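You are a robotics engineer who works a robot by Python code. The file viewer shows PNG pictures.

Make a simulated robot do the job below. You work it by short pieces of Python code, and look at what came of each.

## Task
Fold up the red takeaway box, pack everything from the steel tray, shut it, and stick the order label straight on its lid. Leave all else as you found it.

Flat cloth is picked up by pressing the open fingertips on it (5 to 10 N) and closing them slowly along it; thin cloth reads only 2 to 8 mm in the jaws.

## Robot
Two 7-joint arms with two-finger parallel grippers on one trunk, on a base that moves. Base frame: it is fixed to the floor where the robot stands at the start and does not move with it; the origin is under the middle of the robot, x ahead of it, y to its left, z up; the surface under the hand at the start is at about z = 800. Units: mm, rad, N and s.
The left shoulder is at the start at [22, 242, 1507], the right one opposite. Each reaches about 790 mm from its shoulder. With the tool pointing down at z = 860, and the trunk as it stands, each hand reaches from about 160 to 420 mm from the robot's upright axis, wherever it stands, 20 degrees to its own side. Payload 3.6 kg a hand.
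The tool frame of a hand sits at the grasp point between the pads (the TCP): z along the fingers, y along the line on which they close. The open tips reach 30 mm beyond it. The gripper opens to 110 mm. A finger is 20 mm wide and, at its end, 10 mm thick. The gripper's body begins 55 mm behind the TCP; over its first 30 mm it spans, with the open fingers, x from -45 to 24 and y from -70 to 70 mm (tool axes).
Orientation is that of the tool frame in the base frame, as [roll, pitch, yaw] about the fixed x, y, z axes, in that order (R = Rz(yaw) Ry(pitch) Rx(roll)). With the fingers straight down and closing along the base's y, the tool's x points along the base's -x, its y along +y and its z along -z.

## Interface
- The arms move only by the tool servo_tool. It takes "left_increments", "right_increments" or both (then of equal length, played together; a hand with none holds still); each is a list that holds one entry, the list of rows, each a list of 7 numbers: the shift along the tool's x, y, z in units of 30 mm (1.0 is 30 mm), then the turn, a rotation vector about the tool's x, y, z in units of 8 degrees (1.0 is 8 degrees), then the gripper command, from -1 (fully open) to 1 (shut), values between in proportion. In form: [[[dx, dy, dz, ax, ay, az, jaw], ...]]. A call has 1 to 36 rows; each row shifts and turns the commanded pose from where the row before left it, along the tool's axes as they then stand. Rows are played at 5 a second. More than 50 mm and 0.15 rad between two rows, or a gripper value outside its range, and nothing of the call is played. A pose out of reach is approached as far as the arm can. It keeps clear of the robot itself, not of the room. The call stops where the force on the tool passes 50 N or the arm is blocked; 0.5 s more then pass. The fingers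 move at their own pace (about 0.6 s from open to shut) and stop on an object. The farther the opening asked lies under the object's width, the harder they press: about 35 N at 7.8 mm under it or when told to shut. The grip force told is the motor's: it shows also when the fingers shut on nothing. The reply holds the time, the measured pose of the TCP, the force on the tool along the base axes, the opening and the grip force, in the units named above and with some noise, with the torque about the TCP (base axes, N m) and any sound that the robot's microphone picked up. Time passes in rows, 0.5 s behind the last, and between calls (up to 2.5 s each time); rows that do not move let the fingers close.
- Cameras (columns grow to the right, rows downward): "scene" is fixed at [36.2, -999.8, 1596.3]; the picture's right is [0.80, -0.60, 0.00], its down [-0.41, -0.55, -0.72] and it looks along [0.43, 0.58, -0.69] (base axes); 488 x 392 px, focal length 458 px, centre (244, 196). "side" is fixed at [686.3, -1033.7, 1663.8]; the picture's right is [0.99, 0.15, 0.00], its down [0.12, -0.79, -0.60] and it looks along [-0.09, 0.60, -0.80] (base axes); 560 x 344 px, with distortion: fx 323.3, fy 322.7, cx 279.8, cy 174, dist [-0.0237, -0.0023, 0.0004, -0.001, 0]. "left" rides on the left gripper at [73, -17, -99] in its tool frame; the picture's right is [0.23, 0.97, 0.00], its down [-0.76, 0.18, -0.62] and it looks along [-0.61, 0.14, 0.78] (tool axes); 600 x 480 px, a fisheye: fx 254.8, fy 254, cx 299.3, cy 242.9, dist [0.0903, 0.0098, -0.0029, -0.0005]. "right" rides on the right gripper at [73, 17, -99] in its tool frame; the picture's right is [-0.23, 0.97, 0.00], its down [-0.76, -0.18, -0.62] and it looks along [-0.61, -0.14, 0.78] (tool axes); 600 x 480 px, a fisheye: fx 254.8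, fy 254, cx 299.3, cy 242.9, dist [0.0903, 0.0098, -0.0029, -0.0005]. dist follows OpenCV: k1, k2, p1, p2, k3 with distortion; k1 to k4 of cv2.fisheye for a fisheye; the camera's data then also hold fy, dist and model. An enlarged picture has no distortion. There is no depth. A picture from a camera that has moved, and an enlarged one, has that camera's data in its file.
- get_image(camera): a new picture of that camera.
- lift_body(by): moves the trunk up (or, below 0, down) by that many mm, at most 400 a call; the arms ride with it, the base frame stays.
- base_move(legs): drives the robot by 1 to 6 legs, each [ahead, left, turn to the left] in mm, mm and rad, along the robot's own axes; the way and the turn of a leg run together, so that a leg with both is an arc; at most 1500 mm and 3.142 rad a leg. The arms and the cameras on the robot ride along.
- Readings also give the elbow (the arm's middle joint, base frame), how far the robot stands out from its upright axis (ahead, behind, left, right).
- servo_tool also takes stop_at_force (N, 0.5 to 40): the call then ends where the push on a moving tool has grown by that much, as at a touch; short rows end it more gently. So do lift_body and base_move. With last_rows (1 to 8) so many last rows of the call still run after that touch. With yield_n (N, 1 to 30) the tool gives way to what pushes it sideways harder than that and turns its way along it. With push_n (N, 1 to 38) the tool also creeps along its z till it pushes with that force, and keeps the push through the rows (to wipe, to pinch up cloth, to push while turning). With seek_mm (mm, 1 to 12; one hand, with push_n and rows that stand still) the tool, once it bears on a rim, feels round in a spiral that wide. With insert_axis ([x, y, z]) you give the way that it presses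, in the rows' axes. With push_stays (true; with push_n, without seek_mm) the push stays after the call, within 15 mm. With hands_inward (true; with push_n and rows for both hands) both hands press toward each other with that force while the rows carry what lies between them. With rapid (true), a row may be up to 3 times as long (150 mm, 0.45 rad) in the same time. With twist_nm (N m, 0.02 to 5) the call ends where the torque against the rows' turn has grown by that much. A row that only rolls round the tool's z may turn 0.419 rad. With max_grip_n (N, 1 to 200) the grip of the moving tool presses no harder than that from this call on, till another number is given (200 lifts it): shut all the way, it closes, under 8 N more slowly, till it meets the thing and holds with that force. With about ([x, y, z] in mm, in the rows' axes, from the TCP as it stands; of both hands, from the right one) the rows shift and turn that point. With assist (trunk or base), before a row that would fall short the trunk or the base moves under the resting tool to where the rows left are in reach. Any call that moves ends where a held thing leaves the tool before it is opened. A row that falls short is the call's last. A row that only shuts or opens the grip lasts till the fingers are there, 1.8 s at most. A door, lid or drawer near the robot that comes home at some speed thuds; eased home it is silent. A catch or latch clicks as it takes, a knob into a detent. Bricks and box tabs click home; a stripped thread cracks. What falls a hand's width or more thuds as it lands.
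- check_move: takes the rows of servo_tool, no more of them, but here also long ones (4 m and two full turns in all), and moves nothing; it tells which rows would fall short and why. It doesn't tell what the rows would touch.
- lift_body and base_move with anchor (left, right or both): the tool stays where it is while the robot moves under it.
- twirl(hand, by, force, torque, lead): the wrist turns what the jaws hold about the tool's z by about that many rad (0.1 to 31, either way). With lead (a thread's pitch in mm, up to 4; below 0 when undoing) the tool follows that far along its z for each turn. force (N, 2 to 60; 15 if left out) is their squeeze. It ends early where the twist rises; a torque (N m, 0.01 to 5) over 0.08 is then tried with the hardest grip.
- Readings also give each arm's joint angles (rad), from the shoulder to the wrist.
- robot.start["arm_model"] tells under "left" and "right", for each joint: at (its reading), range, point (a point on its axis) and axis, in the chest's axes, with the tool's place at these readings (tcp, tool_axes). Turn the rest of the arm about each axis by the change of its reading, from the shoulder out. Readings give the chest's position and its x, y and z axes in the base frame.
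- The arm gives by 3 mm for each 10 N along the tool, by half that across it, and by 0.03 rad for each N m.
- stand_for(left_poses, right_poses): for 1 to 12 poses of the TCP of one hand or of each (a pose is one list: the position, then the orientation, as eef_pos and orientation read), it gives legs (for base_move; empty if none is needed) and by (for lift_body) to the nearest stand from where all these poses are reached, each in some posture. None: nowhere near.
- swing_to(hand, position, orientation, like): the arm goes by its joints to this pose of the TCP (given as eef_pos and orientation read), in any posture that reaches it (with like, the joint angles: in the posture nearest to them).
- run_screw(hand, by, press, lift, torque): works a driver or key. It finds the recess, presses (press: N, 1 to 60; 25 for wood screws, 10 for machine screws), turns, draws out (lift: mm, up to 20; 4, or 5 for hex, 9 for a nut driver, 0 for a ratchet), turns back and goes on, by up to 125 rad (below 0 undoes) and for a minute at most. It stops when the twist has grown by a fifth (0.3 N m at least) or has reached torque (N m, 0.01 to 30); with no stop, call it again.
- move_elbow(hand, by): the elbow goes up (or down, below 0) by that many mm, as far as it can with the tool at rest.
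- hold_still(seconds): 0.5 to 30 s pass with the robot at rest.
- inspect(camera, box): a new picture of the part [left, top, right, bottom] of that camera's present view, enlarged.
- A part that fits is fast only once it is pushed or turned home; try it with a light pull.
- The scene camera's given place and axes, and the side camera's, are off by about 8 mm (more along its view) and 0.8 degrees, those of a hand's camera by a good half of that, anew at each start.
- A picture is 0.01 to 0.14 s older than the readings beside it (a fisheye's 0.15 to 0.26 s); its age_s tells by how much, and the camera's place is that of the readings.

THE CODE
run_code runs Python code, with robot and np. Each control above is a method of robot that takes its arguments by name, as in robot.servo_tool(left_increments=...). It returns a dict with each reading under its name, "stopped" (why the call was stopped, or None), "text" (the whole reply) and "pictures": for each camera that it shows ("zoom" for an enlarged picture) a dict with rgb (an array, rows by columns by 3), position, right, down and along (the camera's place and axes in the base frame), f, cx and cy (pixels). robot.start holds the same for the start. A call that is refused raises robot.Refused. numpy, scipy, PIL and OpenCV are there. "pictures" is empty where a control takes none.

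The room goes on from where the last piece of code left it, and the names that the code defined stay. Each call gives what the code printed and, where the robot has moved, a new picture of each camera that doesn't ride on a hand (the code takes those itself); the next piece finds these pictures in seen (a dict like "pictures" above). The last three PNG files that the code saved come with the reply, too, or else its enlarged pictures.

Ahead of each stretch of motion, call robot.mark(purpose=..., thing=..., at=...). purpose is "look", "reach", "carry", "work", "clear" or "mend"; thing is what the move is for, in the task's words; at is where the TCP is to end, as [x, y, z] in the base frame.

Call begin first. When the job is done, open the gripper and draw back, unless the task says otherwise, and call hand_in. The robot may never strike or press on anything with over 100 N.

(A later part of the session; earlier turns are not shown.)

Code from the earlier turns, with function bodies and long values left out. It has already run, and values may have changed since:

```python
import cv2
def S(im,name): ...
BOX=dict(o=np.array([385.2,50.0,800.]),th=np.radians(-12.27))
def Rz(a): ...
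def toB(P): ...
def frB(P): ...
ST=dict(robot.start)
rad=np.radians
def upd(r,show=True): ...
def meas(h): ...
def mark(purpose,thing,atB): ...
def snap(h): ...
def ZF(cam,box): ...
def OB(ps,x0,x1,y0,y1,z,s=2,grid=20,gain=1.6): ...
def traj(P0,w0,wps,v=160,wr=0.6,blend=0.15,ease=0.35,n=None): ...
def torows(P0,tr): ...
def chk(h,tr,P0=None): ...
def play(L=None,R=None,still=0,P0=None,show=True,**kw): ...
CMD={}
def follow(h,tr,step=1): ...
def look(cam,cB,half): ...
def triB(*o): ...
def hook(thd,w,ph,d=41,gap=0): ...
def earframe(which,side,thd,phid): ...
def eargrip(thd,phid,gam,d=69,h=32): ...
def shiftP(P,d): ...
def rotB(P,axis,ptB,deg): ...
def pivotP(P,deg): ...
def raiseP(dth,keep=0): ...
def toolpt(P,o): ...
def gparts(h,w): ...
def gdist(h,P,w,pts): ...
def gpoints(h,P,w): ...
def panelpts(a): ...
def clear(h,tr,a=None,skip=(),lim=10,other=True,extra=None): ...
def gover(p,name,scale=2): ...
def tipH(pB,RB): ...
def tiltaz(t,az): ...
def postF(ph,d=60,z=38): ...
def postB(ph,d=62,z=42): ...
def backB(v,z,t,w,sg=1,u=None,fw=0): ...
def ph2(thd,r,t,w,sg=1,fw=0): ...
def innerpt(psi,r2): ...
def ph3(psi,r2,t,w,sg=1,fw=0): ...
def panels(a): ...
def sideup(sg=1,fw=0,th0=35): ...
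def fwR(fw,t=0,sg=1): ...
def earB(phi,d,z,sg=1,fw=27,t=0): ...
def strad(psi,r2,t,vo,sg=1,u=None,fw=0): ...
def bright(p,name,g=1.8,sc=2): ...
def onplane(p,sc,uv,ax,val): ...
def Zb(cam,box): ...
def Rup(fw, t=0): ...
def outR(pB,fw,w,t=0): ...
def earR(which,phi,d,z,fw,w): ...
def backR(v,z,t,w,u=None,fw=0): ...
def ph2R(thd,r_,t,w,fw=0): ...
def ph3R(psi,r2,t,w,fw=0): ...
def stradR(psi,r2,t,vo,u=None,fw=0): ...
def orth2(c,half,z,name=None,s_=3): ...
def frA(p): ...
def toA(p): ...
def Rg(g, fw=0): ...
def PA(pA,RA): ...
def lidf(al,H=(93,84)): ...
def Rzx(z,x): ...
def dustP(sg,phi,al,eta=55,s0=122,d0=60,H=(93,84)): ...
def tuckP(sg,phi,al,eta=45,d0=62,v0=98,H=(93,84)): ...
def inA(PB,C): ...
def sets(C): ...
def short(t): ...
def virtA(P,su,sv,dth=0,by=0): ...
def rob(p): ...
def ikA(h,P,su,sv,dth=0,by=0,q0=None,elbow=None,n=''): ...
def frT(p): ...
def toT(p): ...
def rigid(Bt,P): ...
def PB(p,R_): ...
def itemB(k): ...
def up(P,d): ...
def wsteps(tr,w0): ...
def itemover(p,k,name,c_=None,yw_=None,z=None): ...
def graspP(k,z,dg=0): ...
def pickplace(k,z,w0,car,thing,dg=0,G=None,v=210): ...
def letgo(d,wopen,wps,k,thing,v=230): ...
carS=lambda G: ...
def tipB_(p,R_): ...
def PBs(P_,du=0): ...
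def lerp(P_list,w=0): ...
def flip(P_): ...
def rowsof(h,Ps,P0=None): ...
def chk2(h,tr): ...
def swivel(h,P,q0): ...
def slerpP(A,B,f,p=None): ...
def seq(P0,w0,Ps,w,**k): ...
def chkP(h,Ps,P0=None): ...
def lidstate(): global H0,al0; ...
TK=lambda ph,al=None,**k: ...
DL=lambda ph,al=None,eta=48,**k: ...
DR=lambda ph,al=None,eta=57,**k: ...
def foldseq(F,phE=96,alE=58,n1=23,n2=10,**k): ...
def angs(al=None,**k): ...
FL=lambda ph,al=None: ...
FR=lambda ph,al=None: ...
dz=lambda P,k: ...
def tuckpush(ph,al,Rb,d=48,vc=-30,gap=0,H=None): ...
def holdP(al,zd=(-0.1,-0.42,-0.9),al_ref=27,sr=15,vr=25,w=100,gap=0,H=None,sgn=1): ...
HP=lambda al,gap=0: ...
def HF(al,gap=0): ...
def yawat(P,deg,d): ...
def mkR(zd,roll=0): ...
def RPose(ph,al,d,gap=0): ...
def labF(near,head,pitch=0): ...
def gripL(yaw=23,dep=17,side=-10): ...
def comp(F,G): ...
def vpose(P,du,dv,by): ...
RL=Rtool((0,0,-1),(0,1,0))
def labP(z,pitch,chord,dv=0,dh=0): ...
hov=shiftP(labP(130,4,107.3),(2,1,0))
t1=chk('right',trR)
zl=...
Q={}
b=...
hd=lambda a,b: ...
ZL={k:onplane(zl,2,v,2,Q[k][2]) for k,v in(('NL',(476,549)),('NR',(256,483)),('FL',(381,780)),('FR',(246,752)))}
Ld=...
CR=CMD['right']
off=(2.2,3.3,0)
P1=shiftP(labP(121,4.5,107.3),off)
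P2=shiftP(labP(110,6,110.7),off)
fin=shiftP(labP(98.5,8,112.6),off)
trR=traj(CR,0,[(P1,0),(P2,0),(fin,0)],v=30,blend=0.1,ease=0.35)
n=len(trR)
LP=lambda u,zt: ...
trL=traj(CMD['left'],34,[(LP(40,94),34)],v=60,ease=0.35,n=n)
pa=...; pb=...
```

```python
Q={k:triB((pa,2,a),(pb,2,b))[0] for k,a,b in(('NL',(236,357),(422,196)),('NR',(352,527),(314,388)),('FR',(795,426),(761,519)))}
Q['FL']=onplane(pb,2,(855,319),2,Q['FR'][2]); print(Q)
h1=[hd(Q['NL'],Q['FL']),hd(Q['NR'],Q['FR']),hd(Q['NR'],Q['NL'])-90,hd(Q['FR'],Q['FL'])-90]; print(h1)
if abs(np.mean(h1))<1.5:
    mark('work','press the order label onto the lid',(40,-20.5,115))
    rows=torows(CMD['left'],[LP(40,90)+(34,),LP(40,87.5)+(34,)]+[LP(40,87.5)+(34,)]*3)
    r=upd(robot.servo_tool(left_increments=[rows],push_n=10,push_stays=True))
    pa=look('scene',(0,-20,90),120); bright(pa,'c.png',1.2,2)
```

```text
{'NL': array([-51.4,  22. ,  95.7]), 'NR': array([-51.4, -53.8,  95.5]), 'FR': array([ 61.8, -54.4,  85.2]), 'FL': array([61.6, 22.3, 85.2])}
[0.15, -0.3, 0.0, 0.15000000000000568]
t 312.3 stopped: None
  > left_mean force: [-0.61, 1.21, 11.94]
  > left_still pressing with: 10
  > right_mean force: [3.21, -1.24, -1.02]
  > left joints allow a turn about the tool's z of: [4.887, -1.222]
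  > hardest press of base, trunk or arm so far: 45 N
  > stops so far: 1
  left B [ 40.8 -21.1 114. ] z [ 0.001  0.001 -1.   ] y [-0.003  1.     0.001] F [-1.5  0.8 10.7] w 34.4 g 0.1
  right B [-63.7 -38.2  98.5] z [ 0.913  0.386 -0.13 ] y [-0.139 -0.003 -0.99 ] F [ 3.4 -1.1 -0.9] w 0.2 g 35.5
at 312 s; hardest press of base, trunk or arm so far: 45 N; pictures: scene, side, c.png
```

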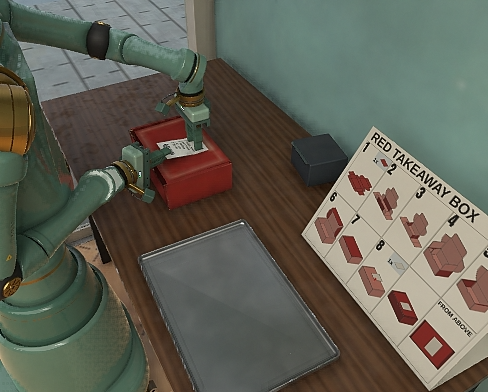

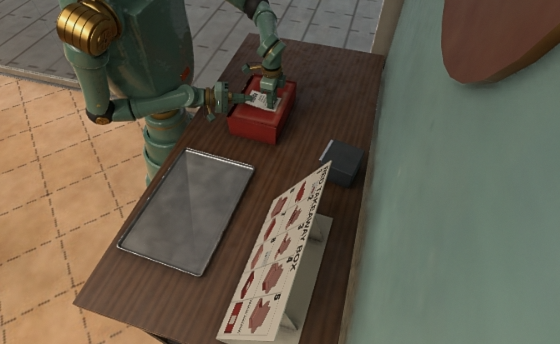

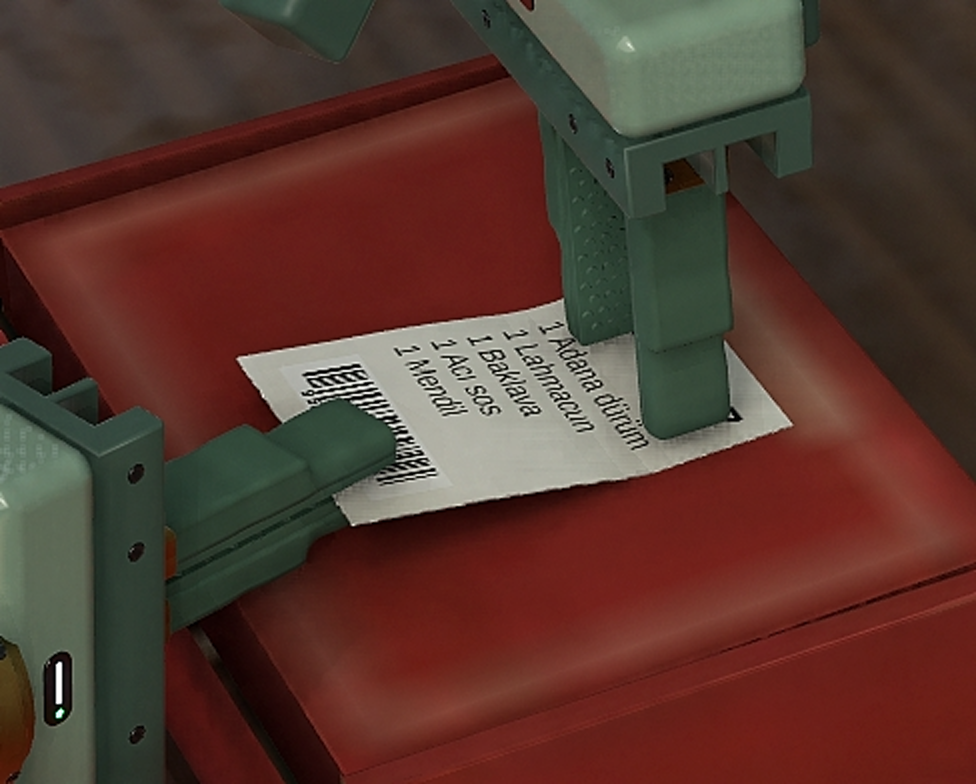

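```python
CR=CMD['right']; yv=Rz(BOX['th']).T@CR[1][:,1]
o1=shiftP(CR,-yv*4.5+[0,0,0.8]); s1=shiftP(o1,(-26,-16,2.5)); s2=shiftP(o1,(-40,-60,20))
END=PB((-95,-235,185),mkR((0.9,0.25,-0.36))@Rz(rad(75)))
print((Rz(BOX['th']).T@END[1]).round(2),(Rz(BOX['th']).T@CR[1]).round(2))
trR=[o1+(9,)]*2+traj(o1,9,[(s1,9,55),(s2,9,110),(END,60)],v=170,blend=0.1)
trR=wsteps(trR,0)
for t in trR[:8]: print(toB(t[0]+t[1][:,2]*30).round(1),t[2])
b=clear('right',trR,lim=15); follow('right',trR,3); t1=chk('right',trR)
if 'every row' in t1 and min([v[0] for v in b.values()]+[99])>1:
    mark('clear','order label',toB(END[0]))
    r=play(R=trR,P0={'right':CR})
    pa=look('scene',(0,-20,90),120); bright(pa,'c.png',1.2,2)
    pb=look('side',(0,-20,90),140); bright(pb,'b.png',1.2,2)
    pl=snap('left'); bright(pl,'a.png',1.2,2)
```

```text
[[ 0.35 -0.27  0.9 ]
 [-0.91 -0.34  0.25]
 [ 0.24 -0.9  -0.36]] [[ 0.38 -0.14  0.91]
 [-0.92  0.    0.39]
 [-0.05 -0.99 -0.13]]
[-33.5 -27.7 101.5] 9
[-33.5 -27.7 101.5] 9
[-35.8 -29.1 101.7] 9
[-42.7 -33.3 102.4] 9
[-51.3 -38.8 103.3] 9
[-59.3 -47.2 105.6] 9
[-65.6 -63.  111.7] 9
[-70.9 -82.1 119.2] 9
right clearances: {'front': (4.7, 'fin+', 5), 'lid': (3.2, 'tip+', 2), 'tuck': (6.0, 'fin+', 5)}
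1 [-0.27  0.09 -0.65  1.99  2.03  0.36  2.41] 0.0 elb [-463. -290.  137.] wr [-234. -113.  130.]
4 [-0.3   0.1  -0.64  2.02  2.01  0.35  2.42] 0.0 elb [-474. -294.  141.] wr [-243. -119.  131.]
7 [-0.39  0.18 -0.61  2.14  2.02  0.34  2.44] 0.0 elb [-498. -322.  153.] wr [-266. -148.  140.]
10 [-0.37  0.5  -0.6   2.39  2.2   0.64  2.24] 0.0 elb [-478. -416.  175.] wr [-272. -213.  187.]
13 [-0.38  0.84 -0.45  2.51  2.38  0.96  2.05] 43.2 elb [-447. -505.  233.] wr [-259. -285.  222.]
14 [-0.39  0.88 -0.43  2.51  2.4   0.98  2.05] 51.0 elb [-444. -514.  241.] wr [-257. -293.  224.]
right 14 rows: right hand would fall short: row 12, 13, 14 (row 12: joint 4 at its end (1 is at the shoulder); short by 16.0 mm and 0.035 rad; the last pose is in reach with the trunk moved by 50.0 mm; with assist the robot looks for a place from which the rows are in reach)
at 312 s; hardest press of base, trunk or arm so far: 45 N; pictures: scene, side
```

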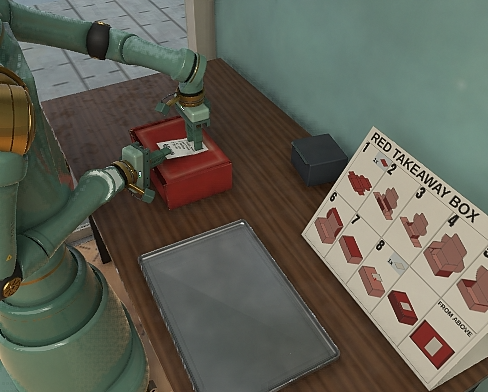

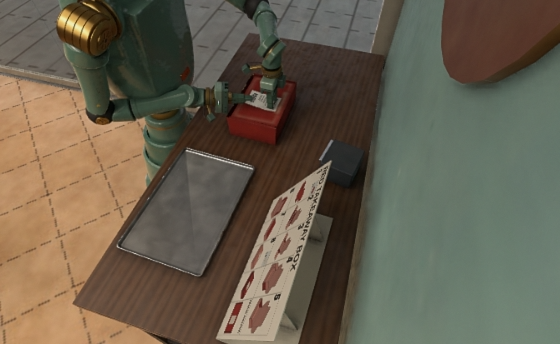

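```python
END=(frB((-72,-240,140)),CR[1]); s2=shiftP(o1,(-34,-62,14))
trR=[o1+(9,)]*2+traj(o1,9,[(s1,9,55),(s2,9,110),(END,70)],v=170,blend=0.1)
trR=wsteps(trR,0)
b=clear('right',trR,lim=15); follow('right',trR,3); t1=chk('right',trR)
if 'every row' in t1 and min([v[0] for v in b.values()]+[99])>1:
    mark('clear','order label',toB(END[0]))
    r=play(R=trR,P0={'right':CR})
    pa=look('scene',(0,-20,90),120); bright(pa,'c.png',1.2,2)
    pb=look('side',(0,-20,90),140); bright(pb,'b.png',1.2,2)
    pl=snap('left'); bright(pl,'a.png',1.2,2)
```

```text
right clearances: {'front': (4.7, 'fin+', 5), 'lid': (3.2, 'tip+', 2), 'tuck': (6.0, 'fin+', 5), 'eFR': (14.6, 'fin+', 8.5), 'oR': (11.4, 'tip+', 9.5), 'rR': (11.4, 'tip+', 9.5), 'iR': (11.9, 'tip+', 9)}
1 [-0.27  0.09 -0.65  1.99  2.03  0.36  2.41] 0.0 elb [-463. -290.  137.] wr [-234. -113.  130.]
4 [-0.31  0.1  -0.64  2.03  2.01  0.35  2.42] 0.0 elb [-475. -294.  141.] wr [-245. -119.  131.]
7 [-0.39  0.21 -0.6   2.14  2.04  0.33  2.45] 0.0 elb [-497. -329.  154.] wr [-265. -156.  139.]
10 [-0.43  0.47 -0.43  2.27  2.19  0.31  2.57] 0.0 elb [-492. -411.  179.] wr [-257. -244.  154.]
13 [-0.5   0.62 -0.22  2.29  2.3   0.2   2.73] 0.0 elb [-493. -457.  208.] wr [-245. -314.  164.]
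right 13 rows: every row is in reach
t 315.4 stopped: None
  > left_still pressing with: 10
  > right joints allow a turn about the tool's z of: [0.873, -6.283]
  > hardest press of base, trunk or arm so far: 45 N
  > stops so far: 1
  left B [ 40.8 -21.1 114. ] z [ 0.003  0.001 -1.   ] y [-0.003  1.     0.001] F [ 0.6  1.  10.7] w 34.4 g 0.0
  right B [ -74.  -240.2  138.5] z [ 0.91   0.392 -0.135] y [-0.145 -0.002 -0.989] F [-0.2 -0.   0.1] w 70.4 g 0.0
   right err [-2.  -0.2 -1.5]
at 315 s; hardest press of base, trunk or arm so far: 45 N; pictures: scene, side, c.png, b.png, a.png
```

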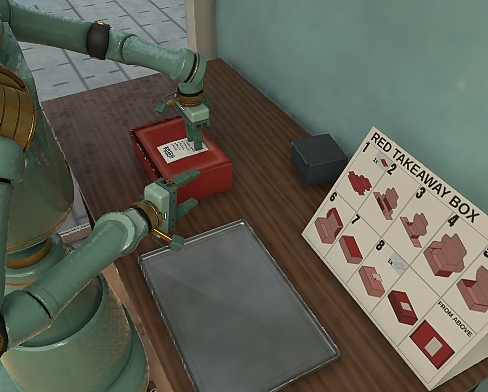

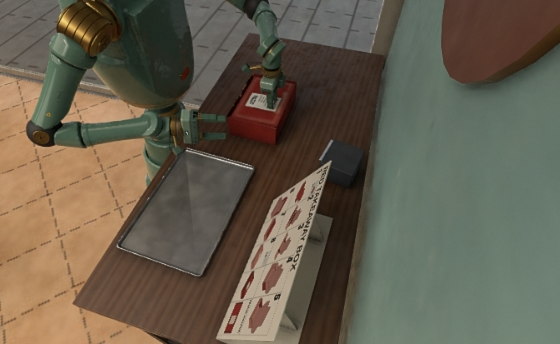

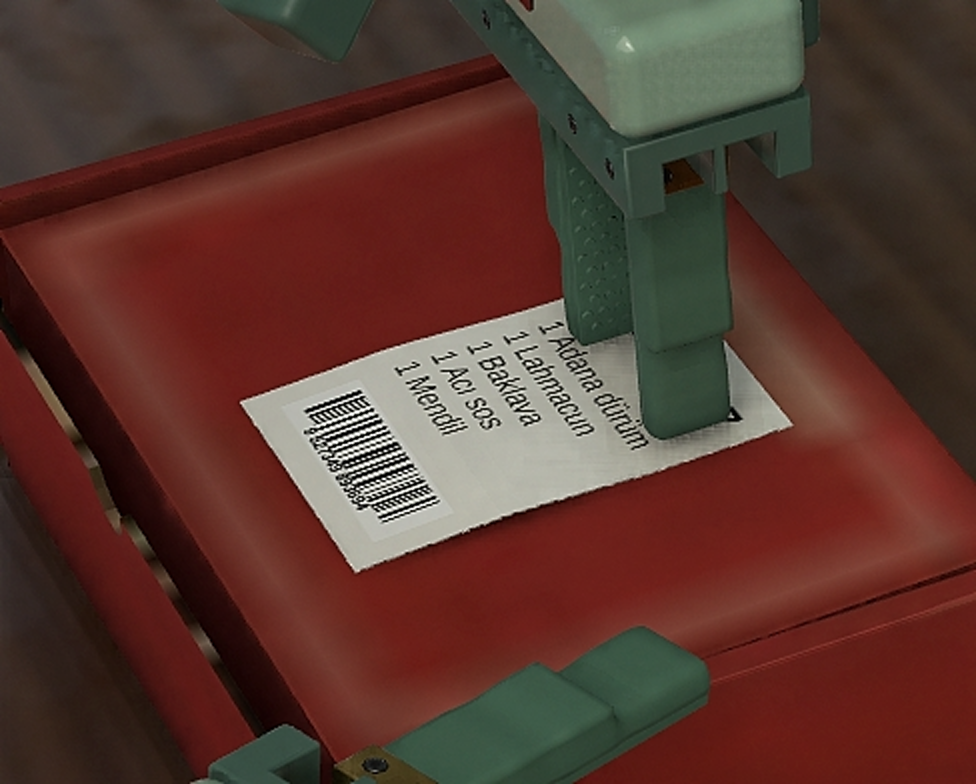

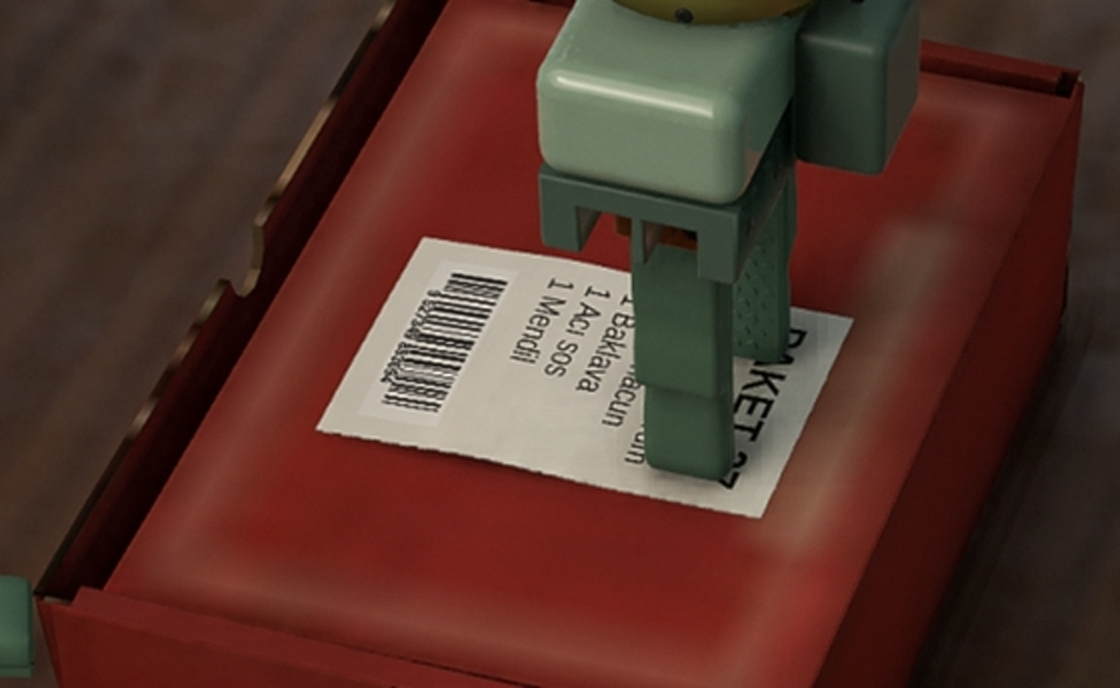

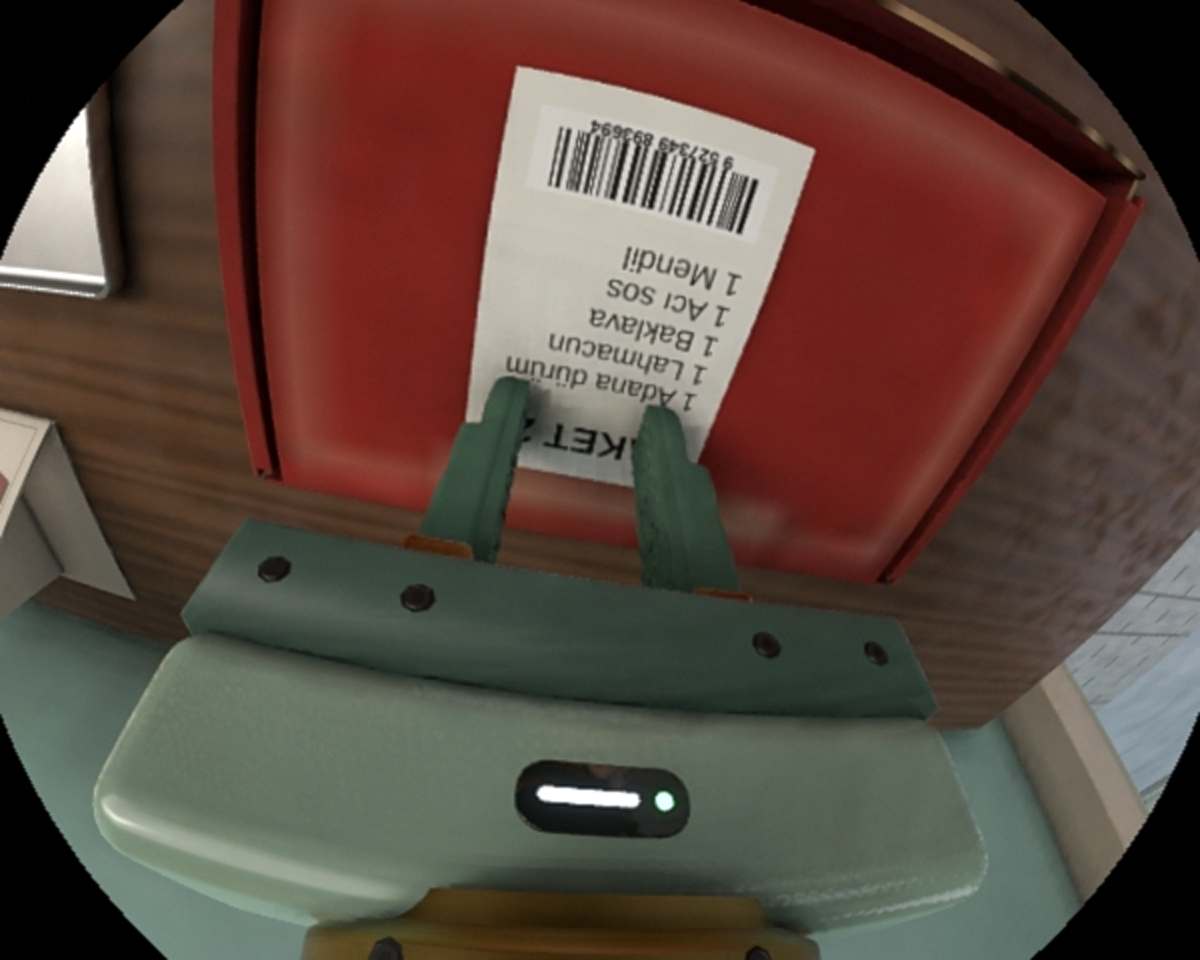

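```python
def hop(du,dzz):
    P0=meas('left')
    tr=traj(P0,34,[(shiftP(P0,(0,0,12)),34),(shiftP(P0,(du,0,12)),34,75),(shiftP(P0,(du,0,dzz)),34,30)],v=50,blend=0.08,ease=0.25)
    for t in tr: print((toB(t[0])-toB(P0[0])).round(1),end=' ')
    print(); return tr
mark('work','press the order label onto the lid',(4,-21,113))
r=play(L=hop(-37,-0.8),still=3)
pa=look('scene',(0,-20,90),120); bright(pa,'c.png',1.2,2)
```

```text
[-0.  -0.   3.1] [-2.   0.  10.1] [-12.3  -0.   12. ] [-25.4  -0.   12. ] [-35.4  -0.   10.7] [-37.  -0.   6.] [-37.    0.    1.1] [-37.   -0.   -0.8] 
t 317.7 stopped: None
  > left_mean force: [1.03, 0.38, 8.05]
  > right_mean force: [0.02, -0.15, 0.07]
  > left joints allow a turn about the tool's z of: [5.061, -1.047]
  > hardest press of base, trunk or arm so far: 45 N
  > stops so far: 1
  left B [  2.3 -21.2 113.5] z [ 0.003  0.002 -1.   ] y [-0.003  1.     0.002] F [1.1 0.3 7.7] w 34.3 g 0.2
  right B [ -74.  -240.3  138.2] z [ 0.911  0.39  -0.135] y [-0.145 -0.002 -0.989] F [ 0.7  0.7 -0.5] w 70.4 g 0.0
   left err [-1.5 -0.1  0.3]
at 318 s; hardest press of base, trunk or arm so far: 45 N; pictures: scene, side, c.png
```

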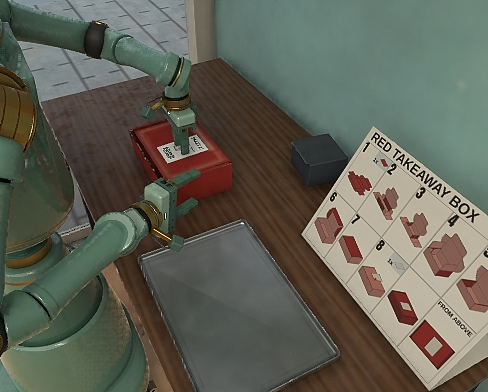

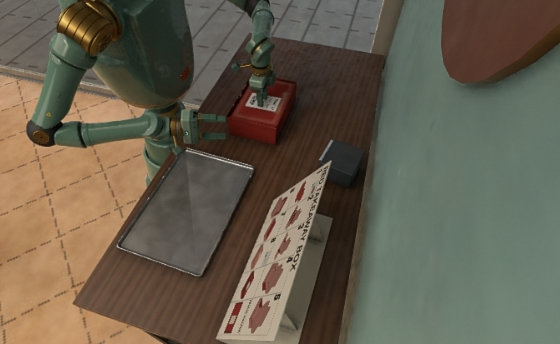

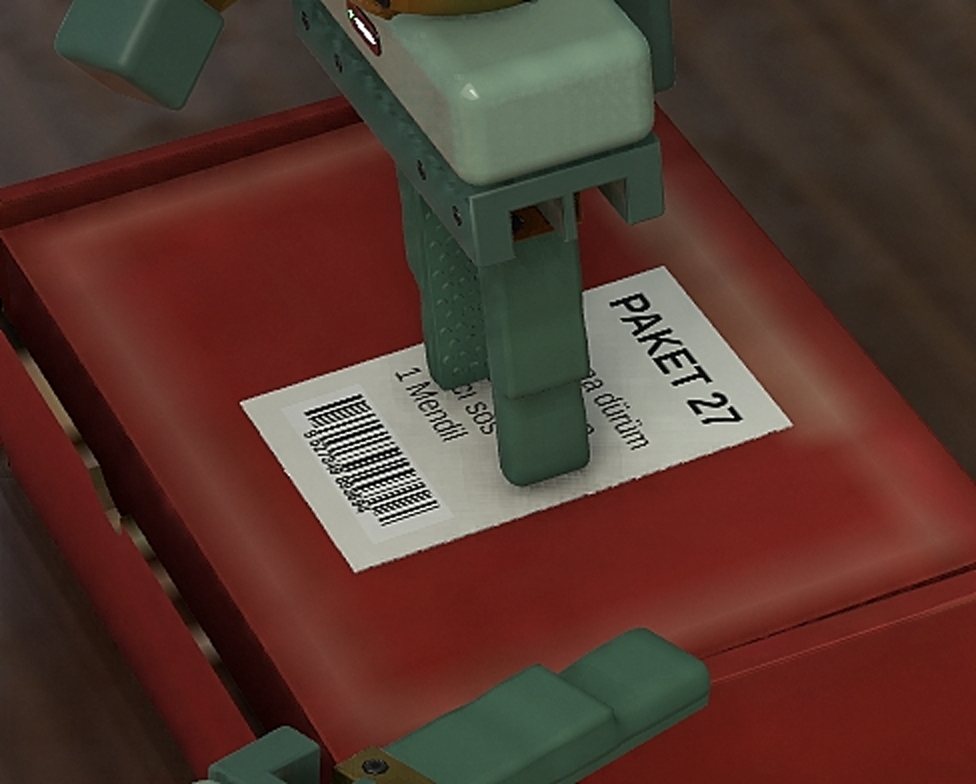

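```python
P0=meas('left'); firm=shiftP(P0,(0,0,-1.2))+(34,)
mark('work','press the order label onto the lid',(-35,-21,112))
r=play(L=[firm]*3+hop(-36,-1.9),still=3)
pa=look('scene',(0,-20,90),120); bright(pa,'c.png',1.2,2)
```

```text
[-0.  -0.   3.2] [-2.2 -0.  10.2] [-13.   0.  12.] [-26.2  -0.   11.9] [-35.   -0.   10.1] [-36.   -0.    5.1] [-36.  -0.   0.] [-36.   -0.   -1.9] 
t 320.6 stopped: None
  > left_mean force: [-2.53, 0.84, 10.44]
  > right_mean force: [0.13, 0.24, 0.11]
  > left joints allow a turn about the tool's z of: [5.236, -0.873]
  > hardest press of base, trunk or arm so far: 45 N
  > stops so far: 1
  left B [-34.2 -20.6 112.2] z [-0.     0.001 -1.   ] y [-0.003  1.     0.001] F [-2.5 -0.4 10.7] w 34.4 g 0.1
  right B [ -74.4 -240.3  138.3] z [ 0.911  0.39  -0.135] y [-0.145 -0.002 -0.989] F [-0.  -0.4 -0.2] w 70.4 g 0.1
   left err [-0.5  0.6  0.6]
at 321 s; hardest press of base, trunk or arm so far: 45 N; pictures: scene, side, c.png
```

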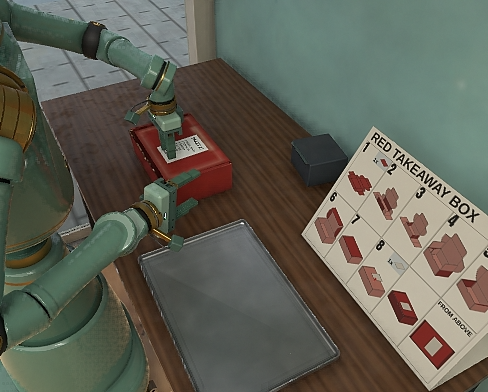

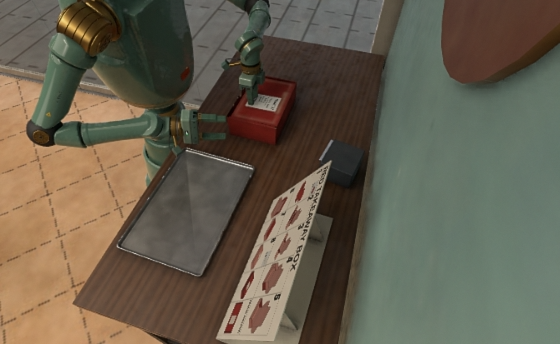

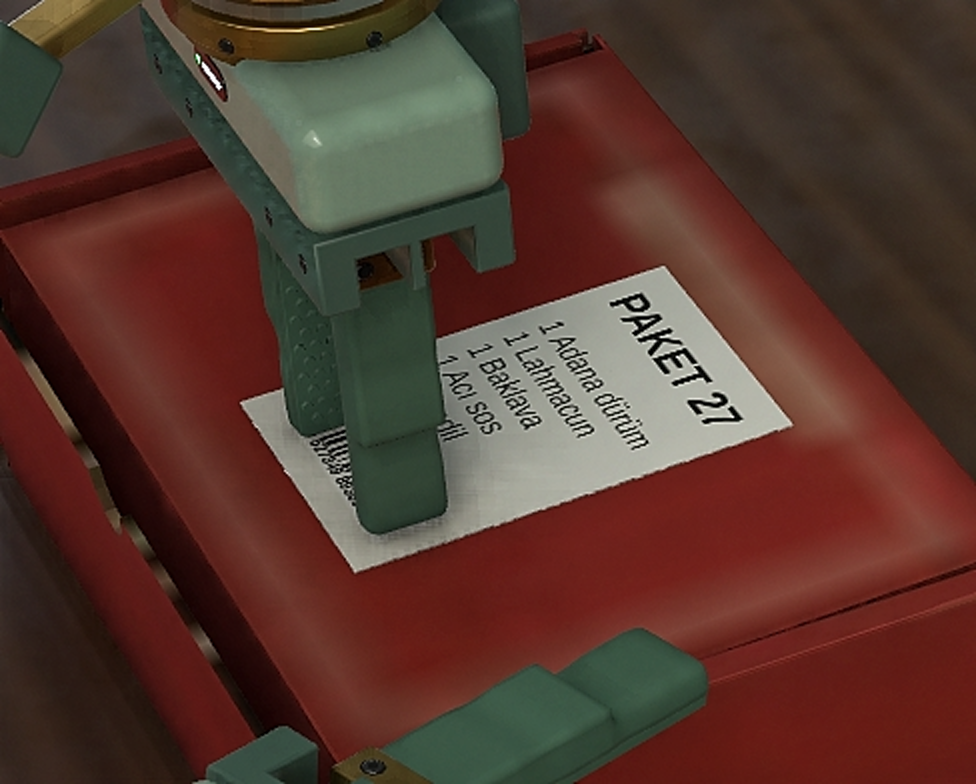

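```python
L0=meas('left'); ENDL=PB((-45,190,235),RL)
trL=wsteps(traj(L0,34,[(shiftP(L0,(0,3,35)),34,80),(ENDL,70)],v=170,blend=0.15),34)
if 'every row' in chk('left',trL):
    mark('clear','order label on the shut box',toB(ENDL[0]))
    r=play(L=trL)
    print(toB(ST['left_elbow']).round(0))
    pa=look('scene',(0,0,60),190); bright(pa,'c.png',1.25,2)
    pb=look('side',(0,0,60),220); bright(pb,'b.png',1.25,2)
    pr=snap('right'); bright(pr,'a.png',1.3,2)
```

```text
left 11 rows: every row is in reach
t 323.3 stopped: None
  > left joints allow a turn about the tool's z of: [5.236, -1.222]
  > hardest press of base, trunk or arm so far: 45 N
  > stops so far: 1
  left B [-42.9 189.3 231.4] z [ 0.003  0.002 -1.   ] y [-0.001  1.     0.002] F [-0.5 -0.1  0.1] w 70.3 g 0.1
  right B [ -73.7 -240.3  138.1] z [ 0.911  0.39  -0.135] y [-0.145 -0.002 -0.989] F [ 0.6 -0.1 -0.4] w 70.4 g 0.1
   left err [ 2.1 -0.7 -3.6]
[-179.  440.  380.]
at 323 s; hardest press of base, trunk or arm so far: 45 N; pictures: scene, side, c.png, b.png, a.png
```

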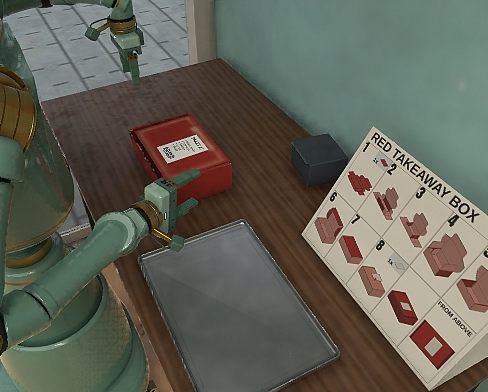

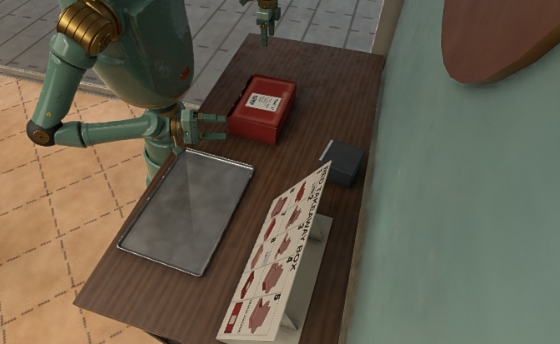

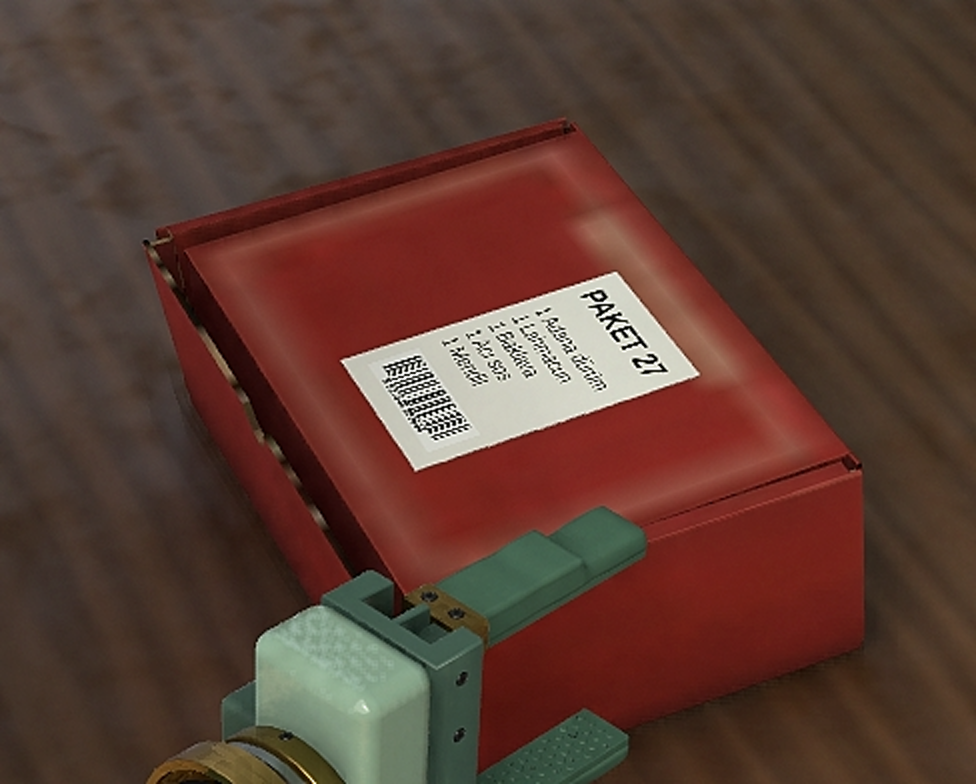

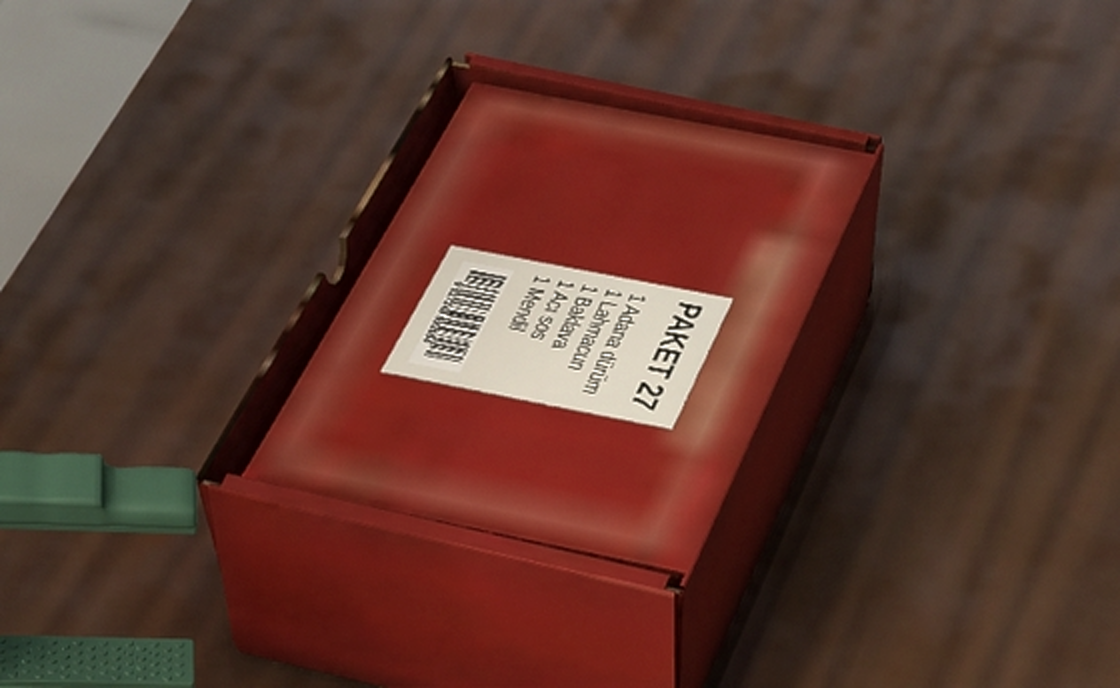

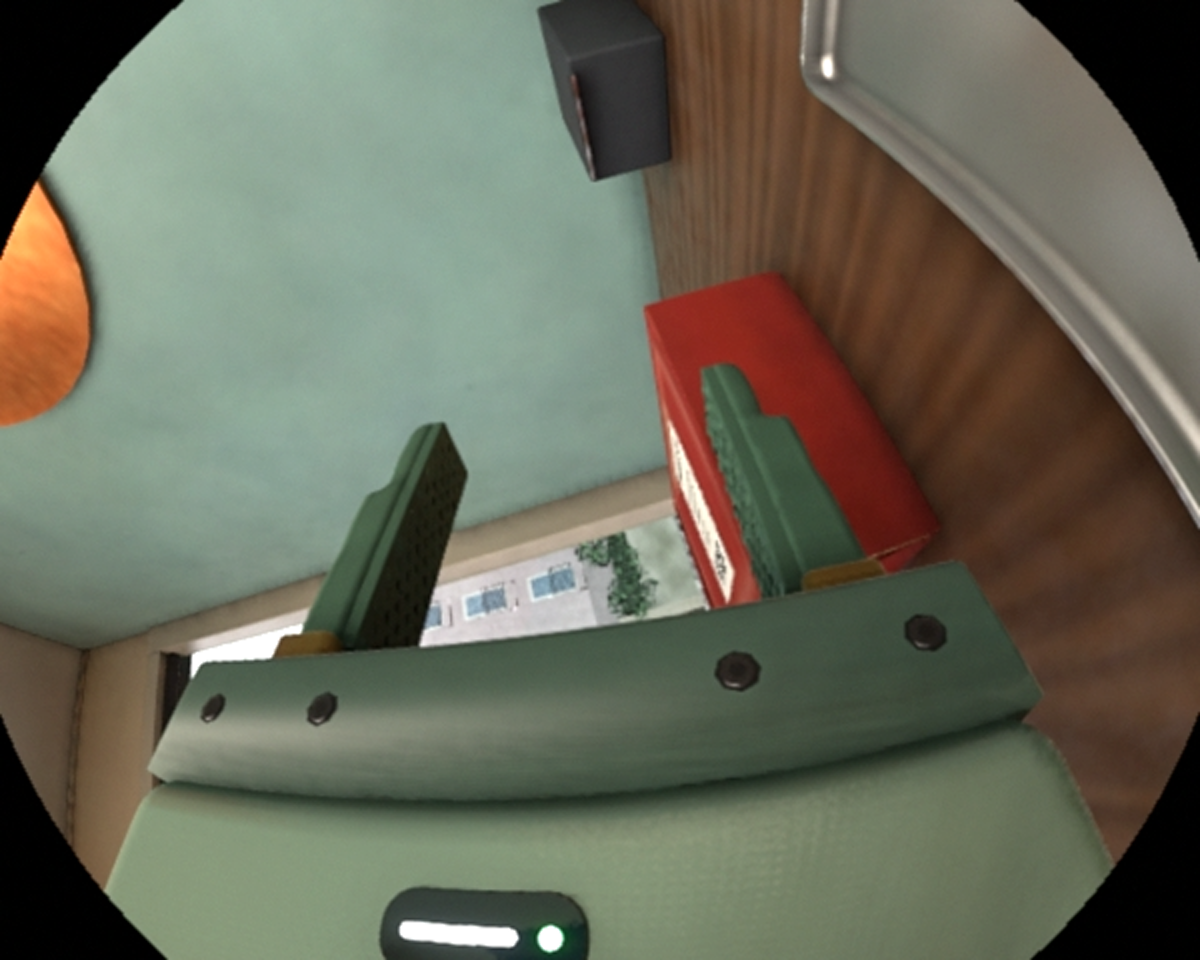

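```python
pa0,pb0=pa,pb
r=upd(robot.hold_still(seconds=4),False)
pa=look('scene',(0,0,60),190); pb=look('side',(0,0,60),220)
def shift(a,b,box):
    g=lambda p: cv2.cvtColor(np.asarray(p['rgb'])[box[1]:box[3],box[0]:box[2]],cv2.COLOR_RGB2GRAY).astype(np.float32)
    return np.round(cv2.phaseCorrelate(g(a),g(b))[0],2)
print('lid/label shift in px',shift(pa0,pa,(80,100,360,250)),shift(pb0,pb,(120,40,400,260)))
Q={k:triB((pa0,2,a),(pb0,2,b))[0] for k,a,b in(('NL',(340,361),(452,246)),('NR',(415,471),(380,372)),('FL',(616,271),(733,297)),('FR',(699,376),(670,429)))}
Ld={k:triB((pa0,2,a),(pb0,2,b))[0] for k,a,b in(('NL',(185,249),(474,83)),('FL',(568,135),(868,153)),('FR',(843,452),(686,573)))}
print(Q,Ld); print('label',hd(Q['NL'],Q['FL']),hd(Q['NR'],Q['FR']),'lid',hd(Ld['NL'],Ld['FL']),hd(Ld['FR'],Ld['FL'])-90,'centre',np.mean(list(Q.values()),0).round(1))
now=robot.get_image(camera='side')['pictures']['side']; st=robot.start['pictures']['side']
nowS=robot.get_image(camera='scene')['pictures']['scene']; stS=robot.start['pictures']['scene']
S(cv2.resize(np.vstack([np.asarray(st['rgb']),np.asarray(now['rgb'])]),None,fx=1.6,fy=1.6,interpolation=cv2.INTER_CUBIC),'a.png')
S(cv2.resize(np.hstack([np.asarray(stS['rgb']),np.asarray(nowS['rgb'])]),None,fx=1.4,fy=1.4,interpolation=cv2.INTER_CUBIC),'b.png')
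S(OB([pb],-110,110,-150,150,84,3,50,1.3),'c.png')
```

```text
lid/label shift in px [ 0.   -0.01] [-0.   0.5]
{'NL': array([-52.1,  23.6,  81.1]), 'NR': array([-52.3, -53.7,  82. ]), 'FL': array([61.6, 22.7, 85.5]), 'FR': array([ 61. , -54.1,  85.2])} {'NL': array([-79.3, 123.9,  80.2]), 'FL': array([ 86.2, 126.3,  82.2]), 'FR': array([  87.9, -120.1,   83.5])}
label -0.45 -0.2 lid 0.83 0.4000000000000057 centre [  4.5 -15.4  83.4]
at 327 s; hardest press of base, trunk or arm so far: 45 N; pictures: scene, side, a.png, b.png, c.png
```

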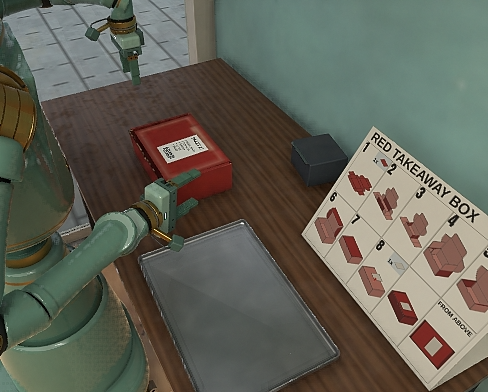

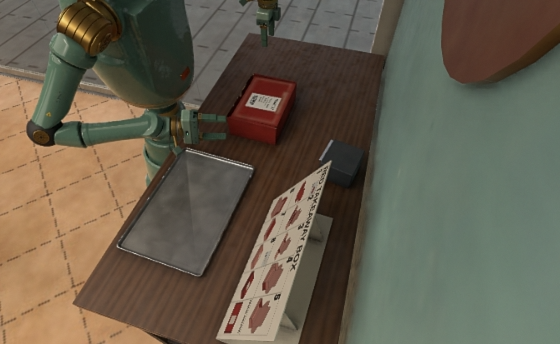

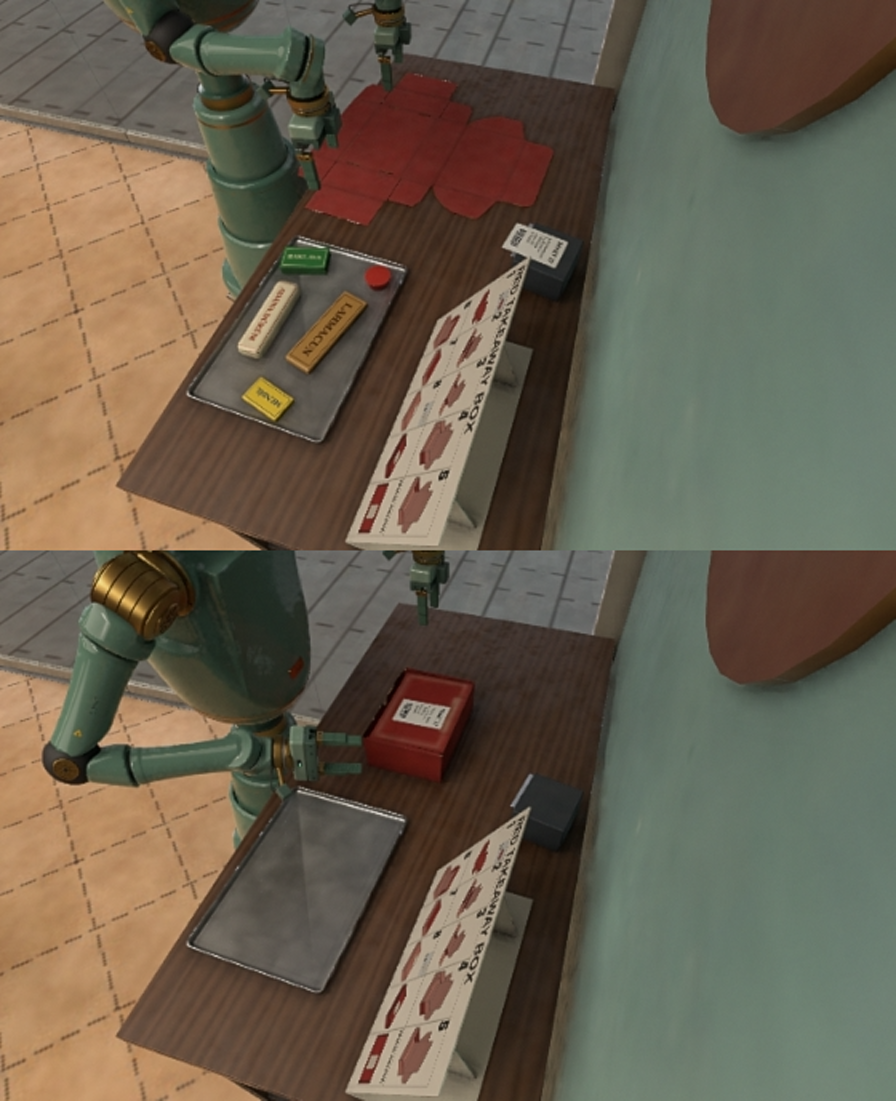

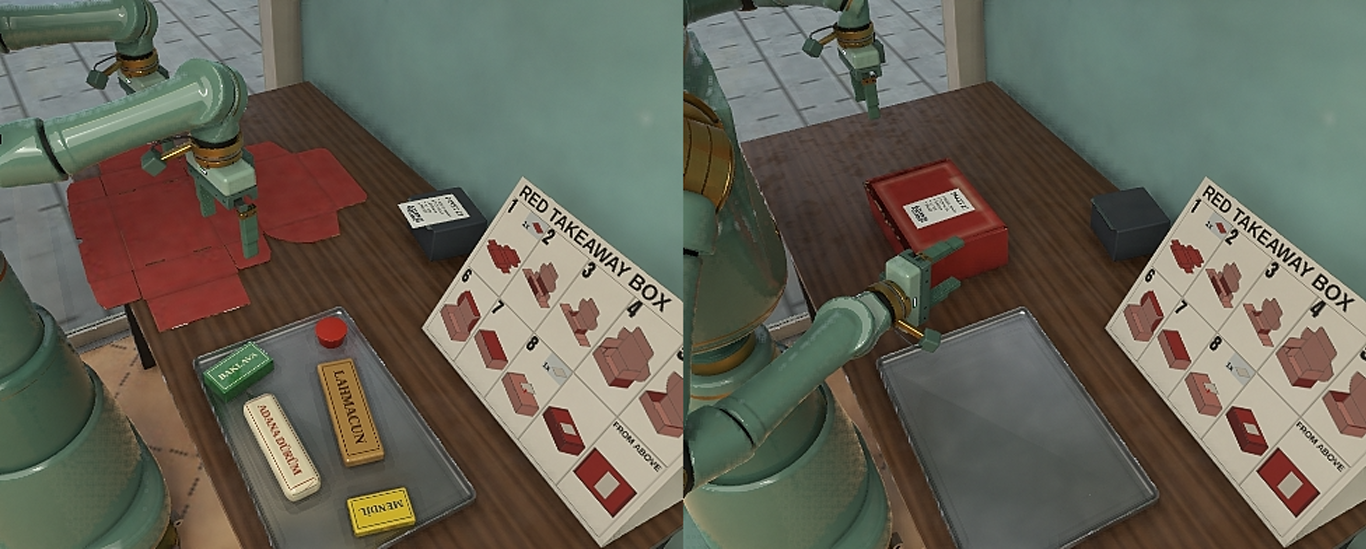

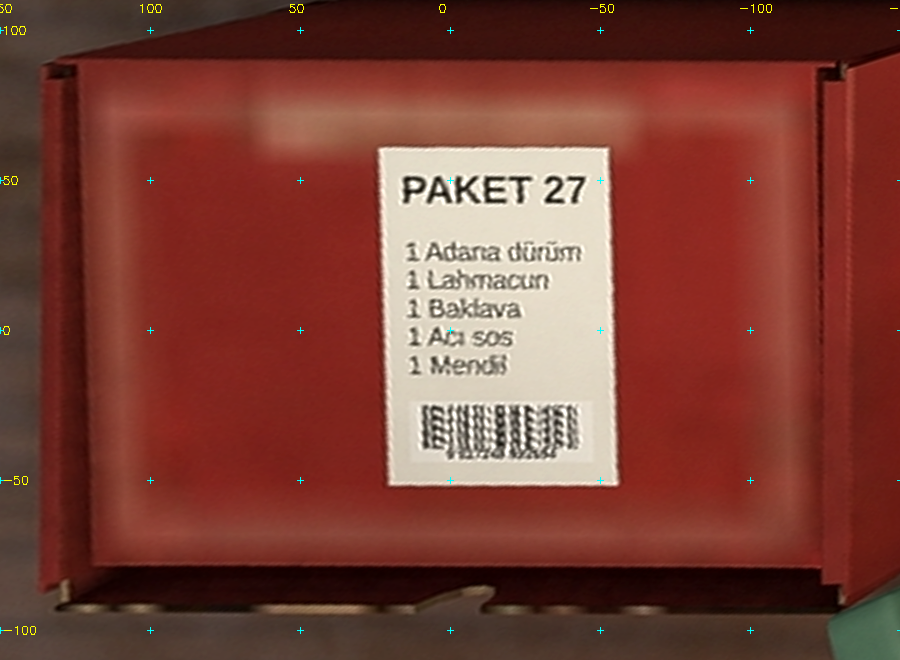

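Request:
hand_in()

```text
Handed in.
```

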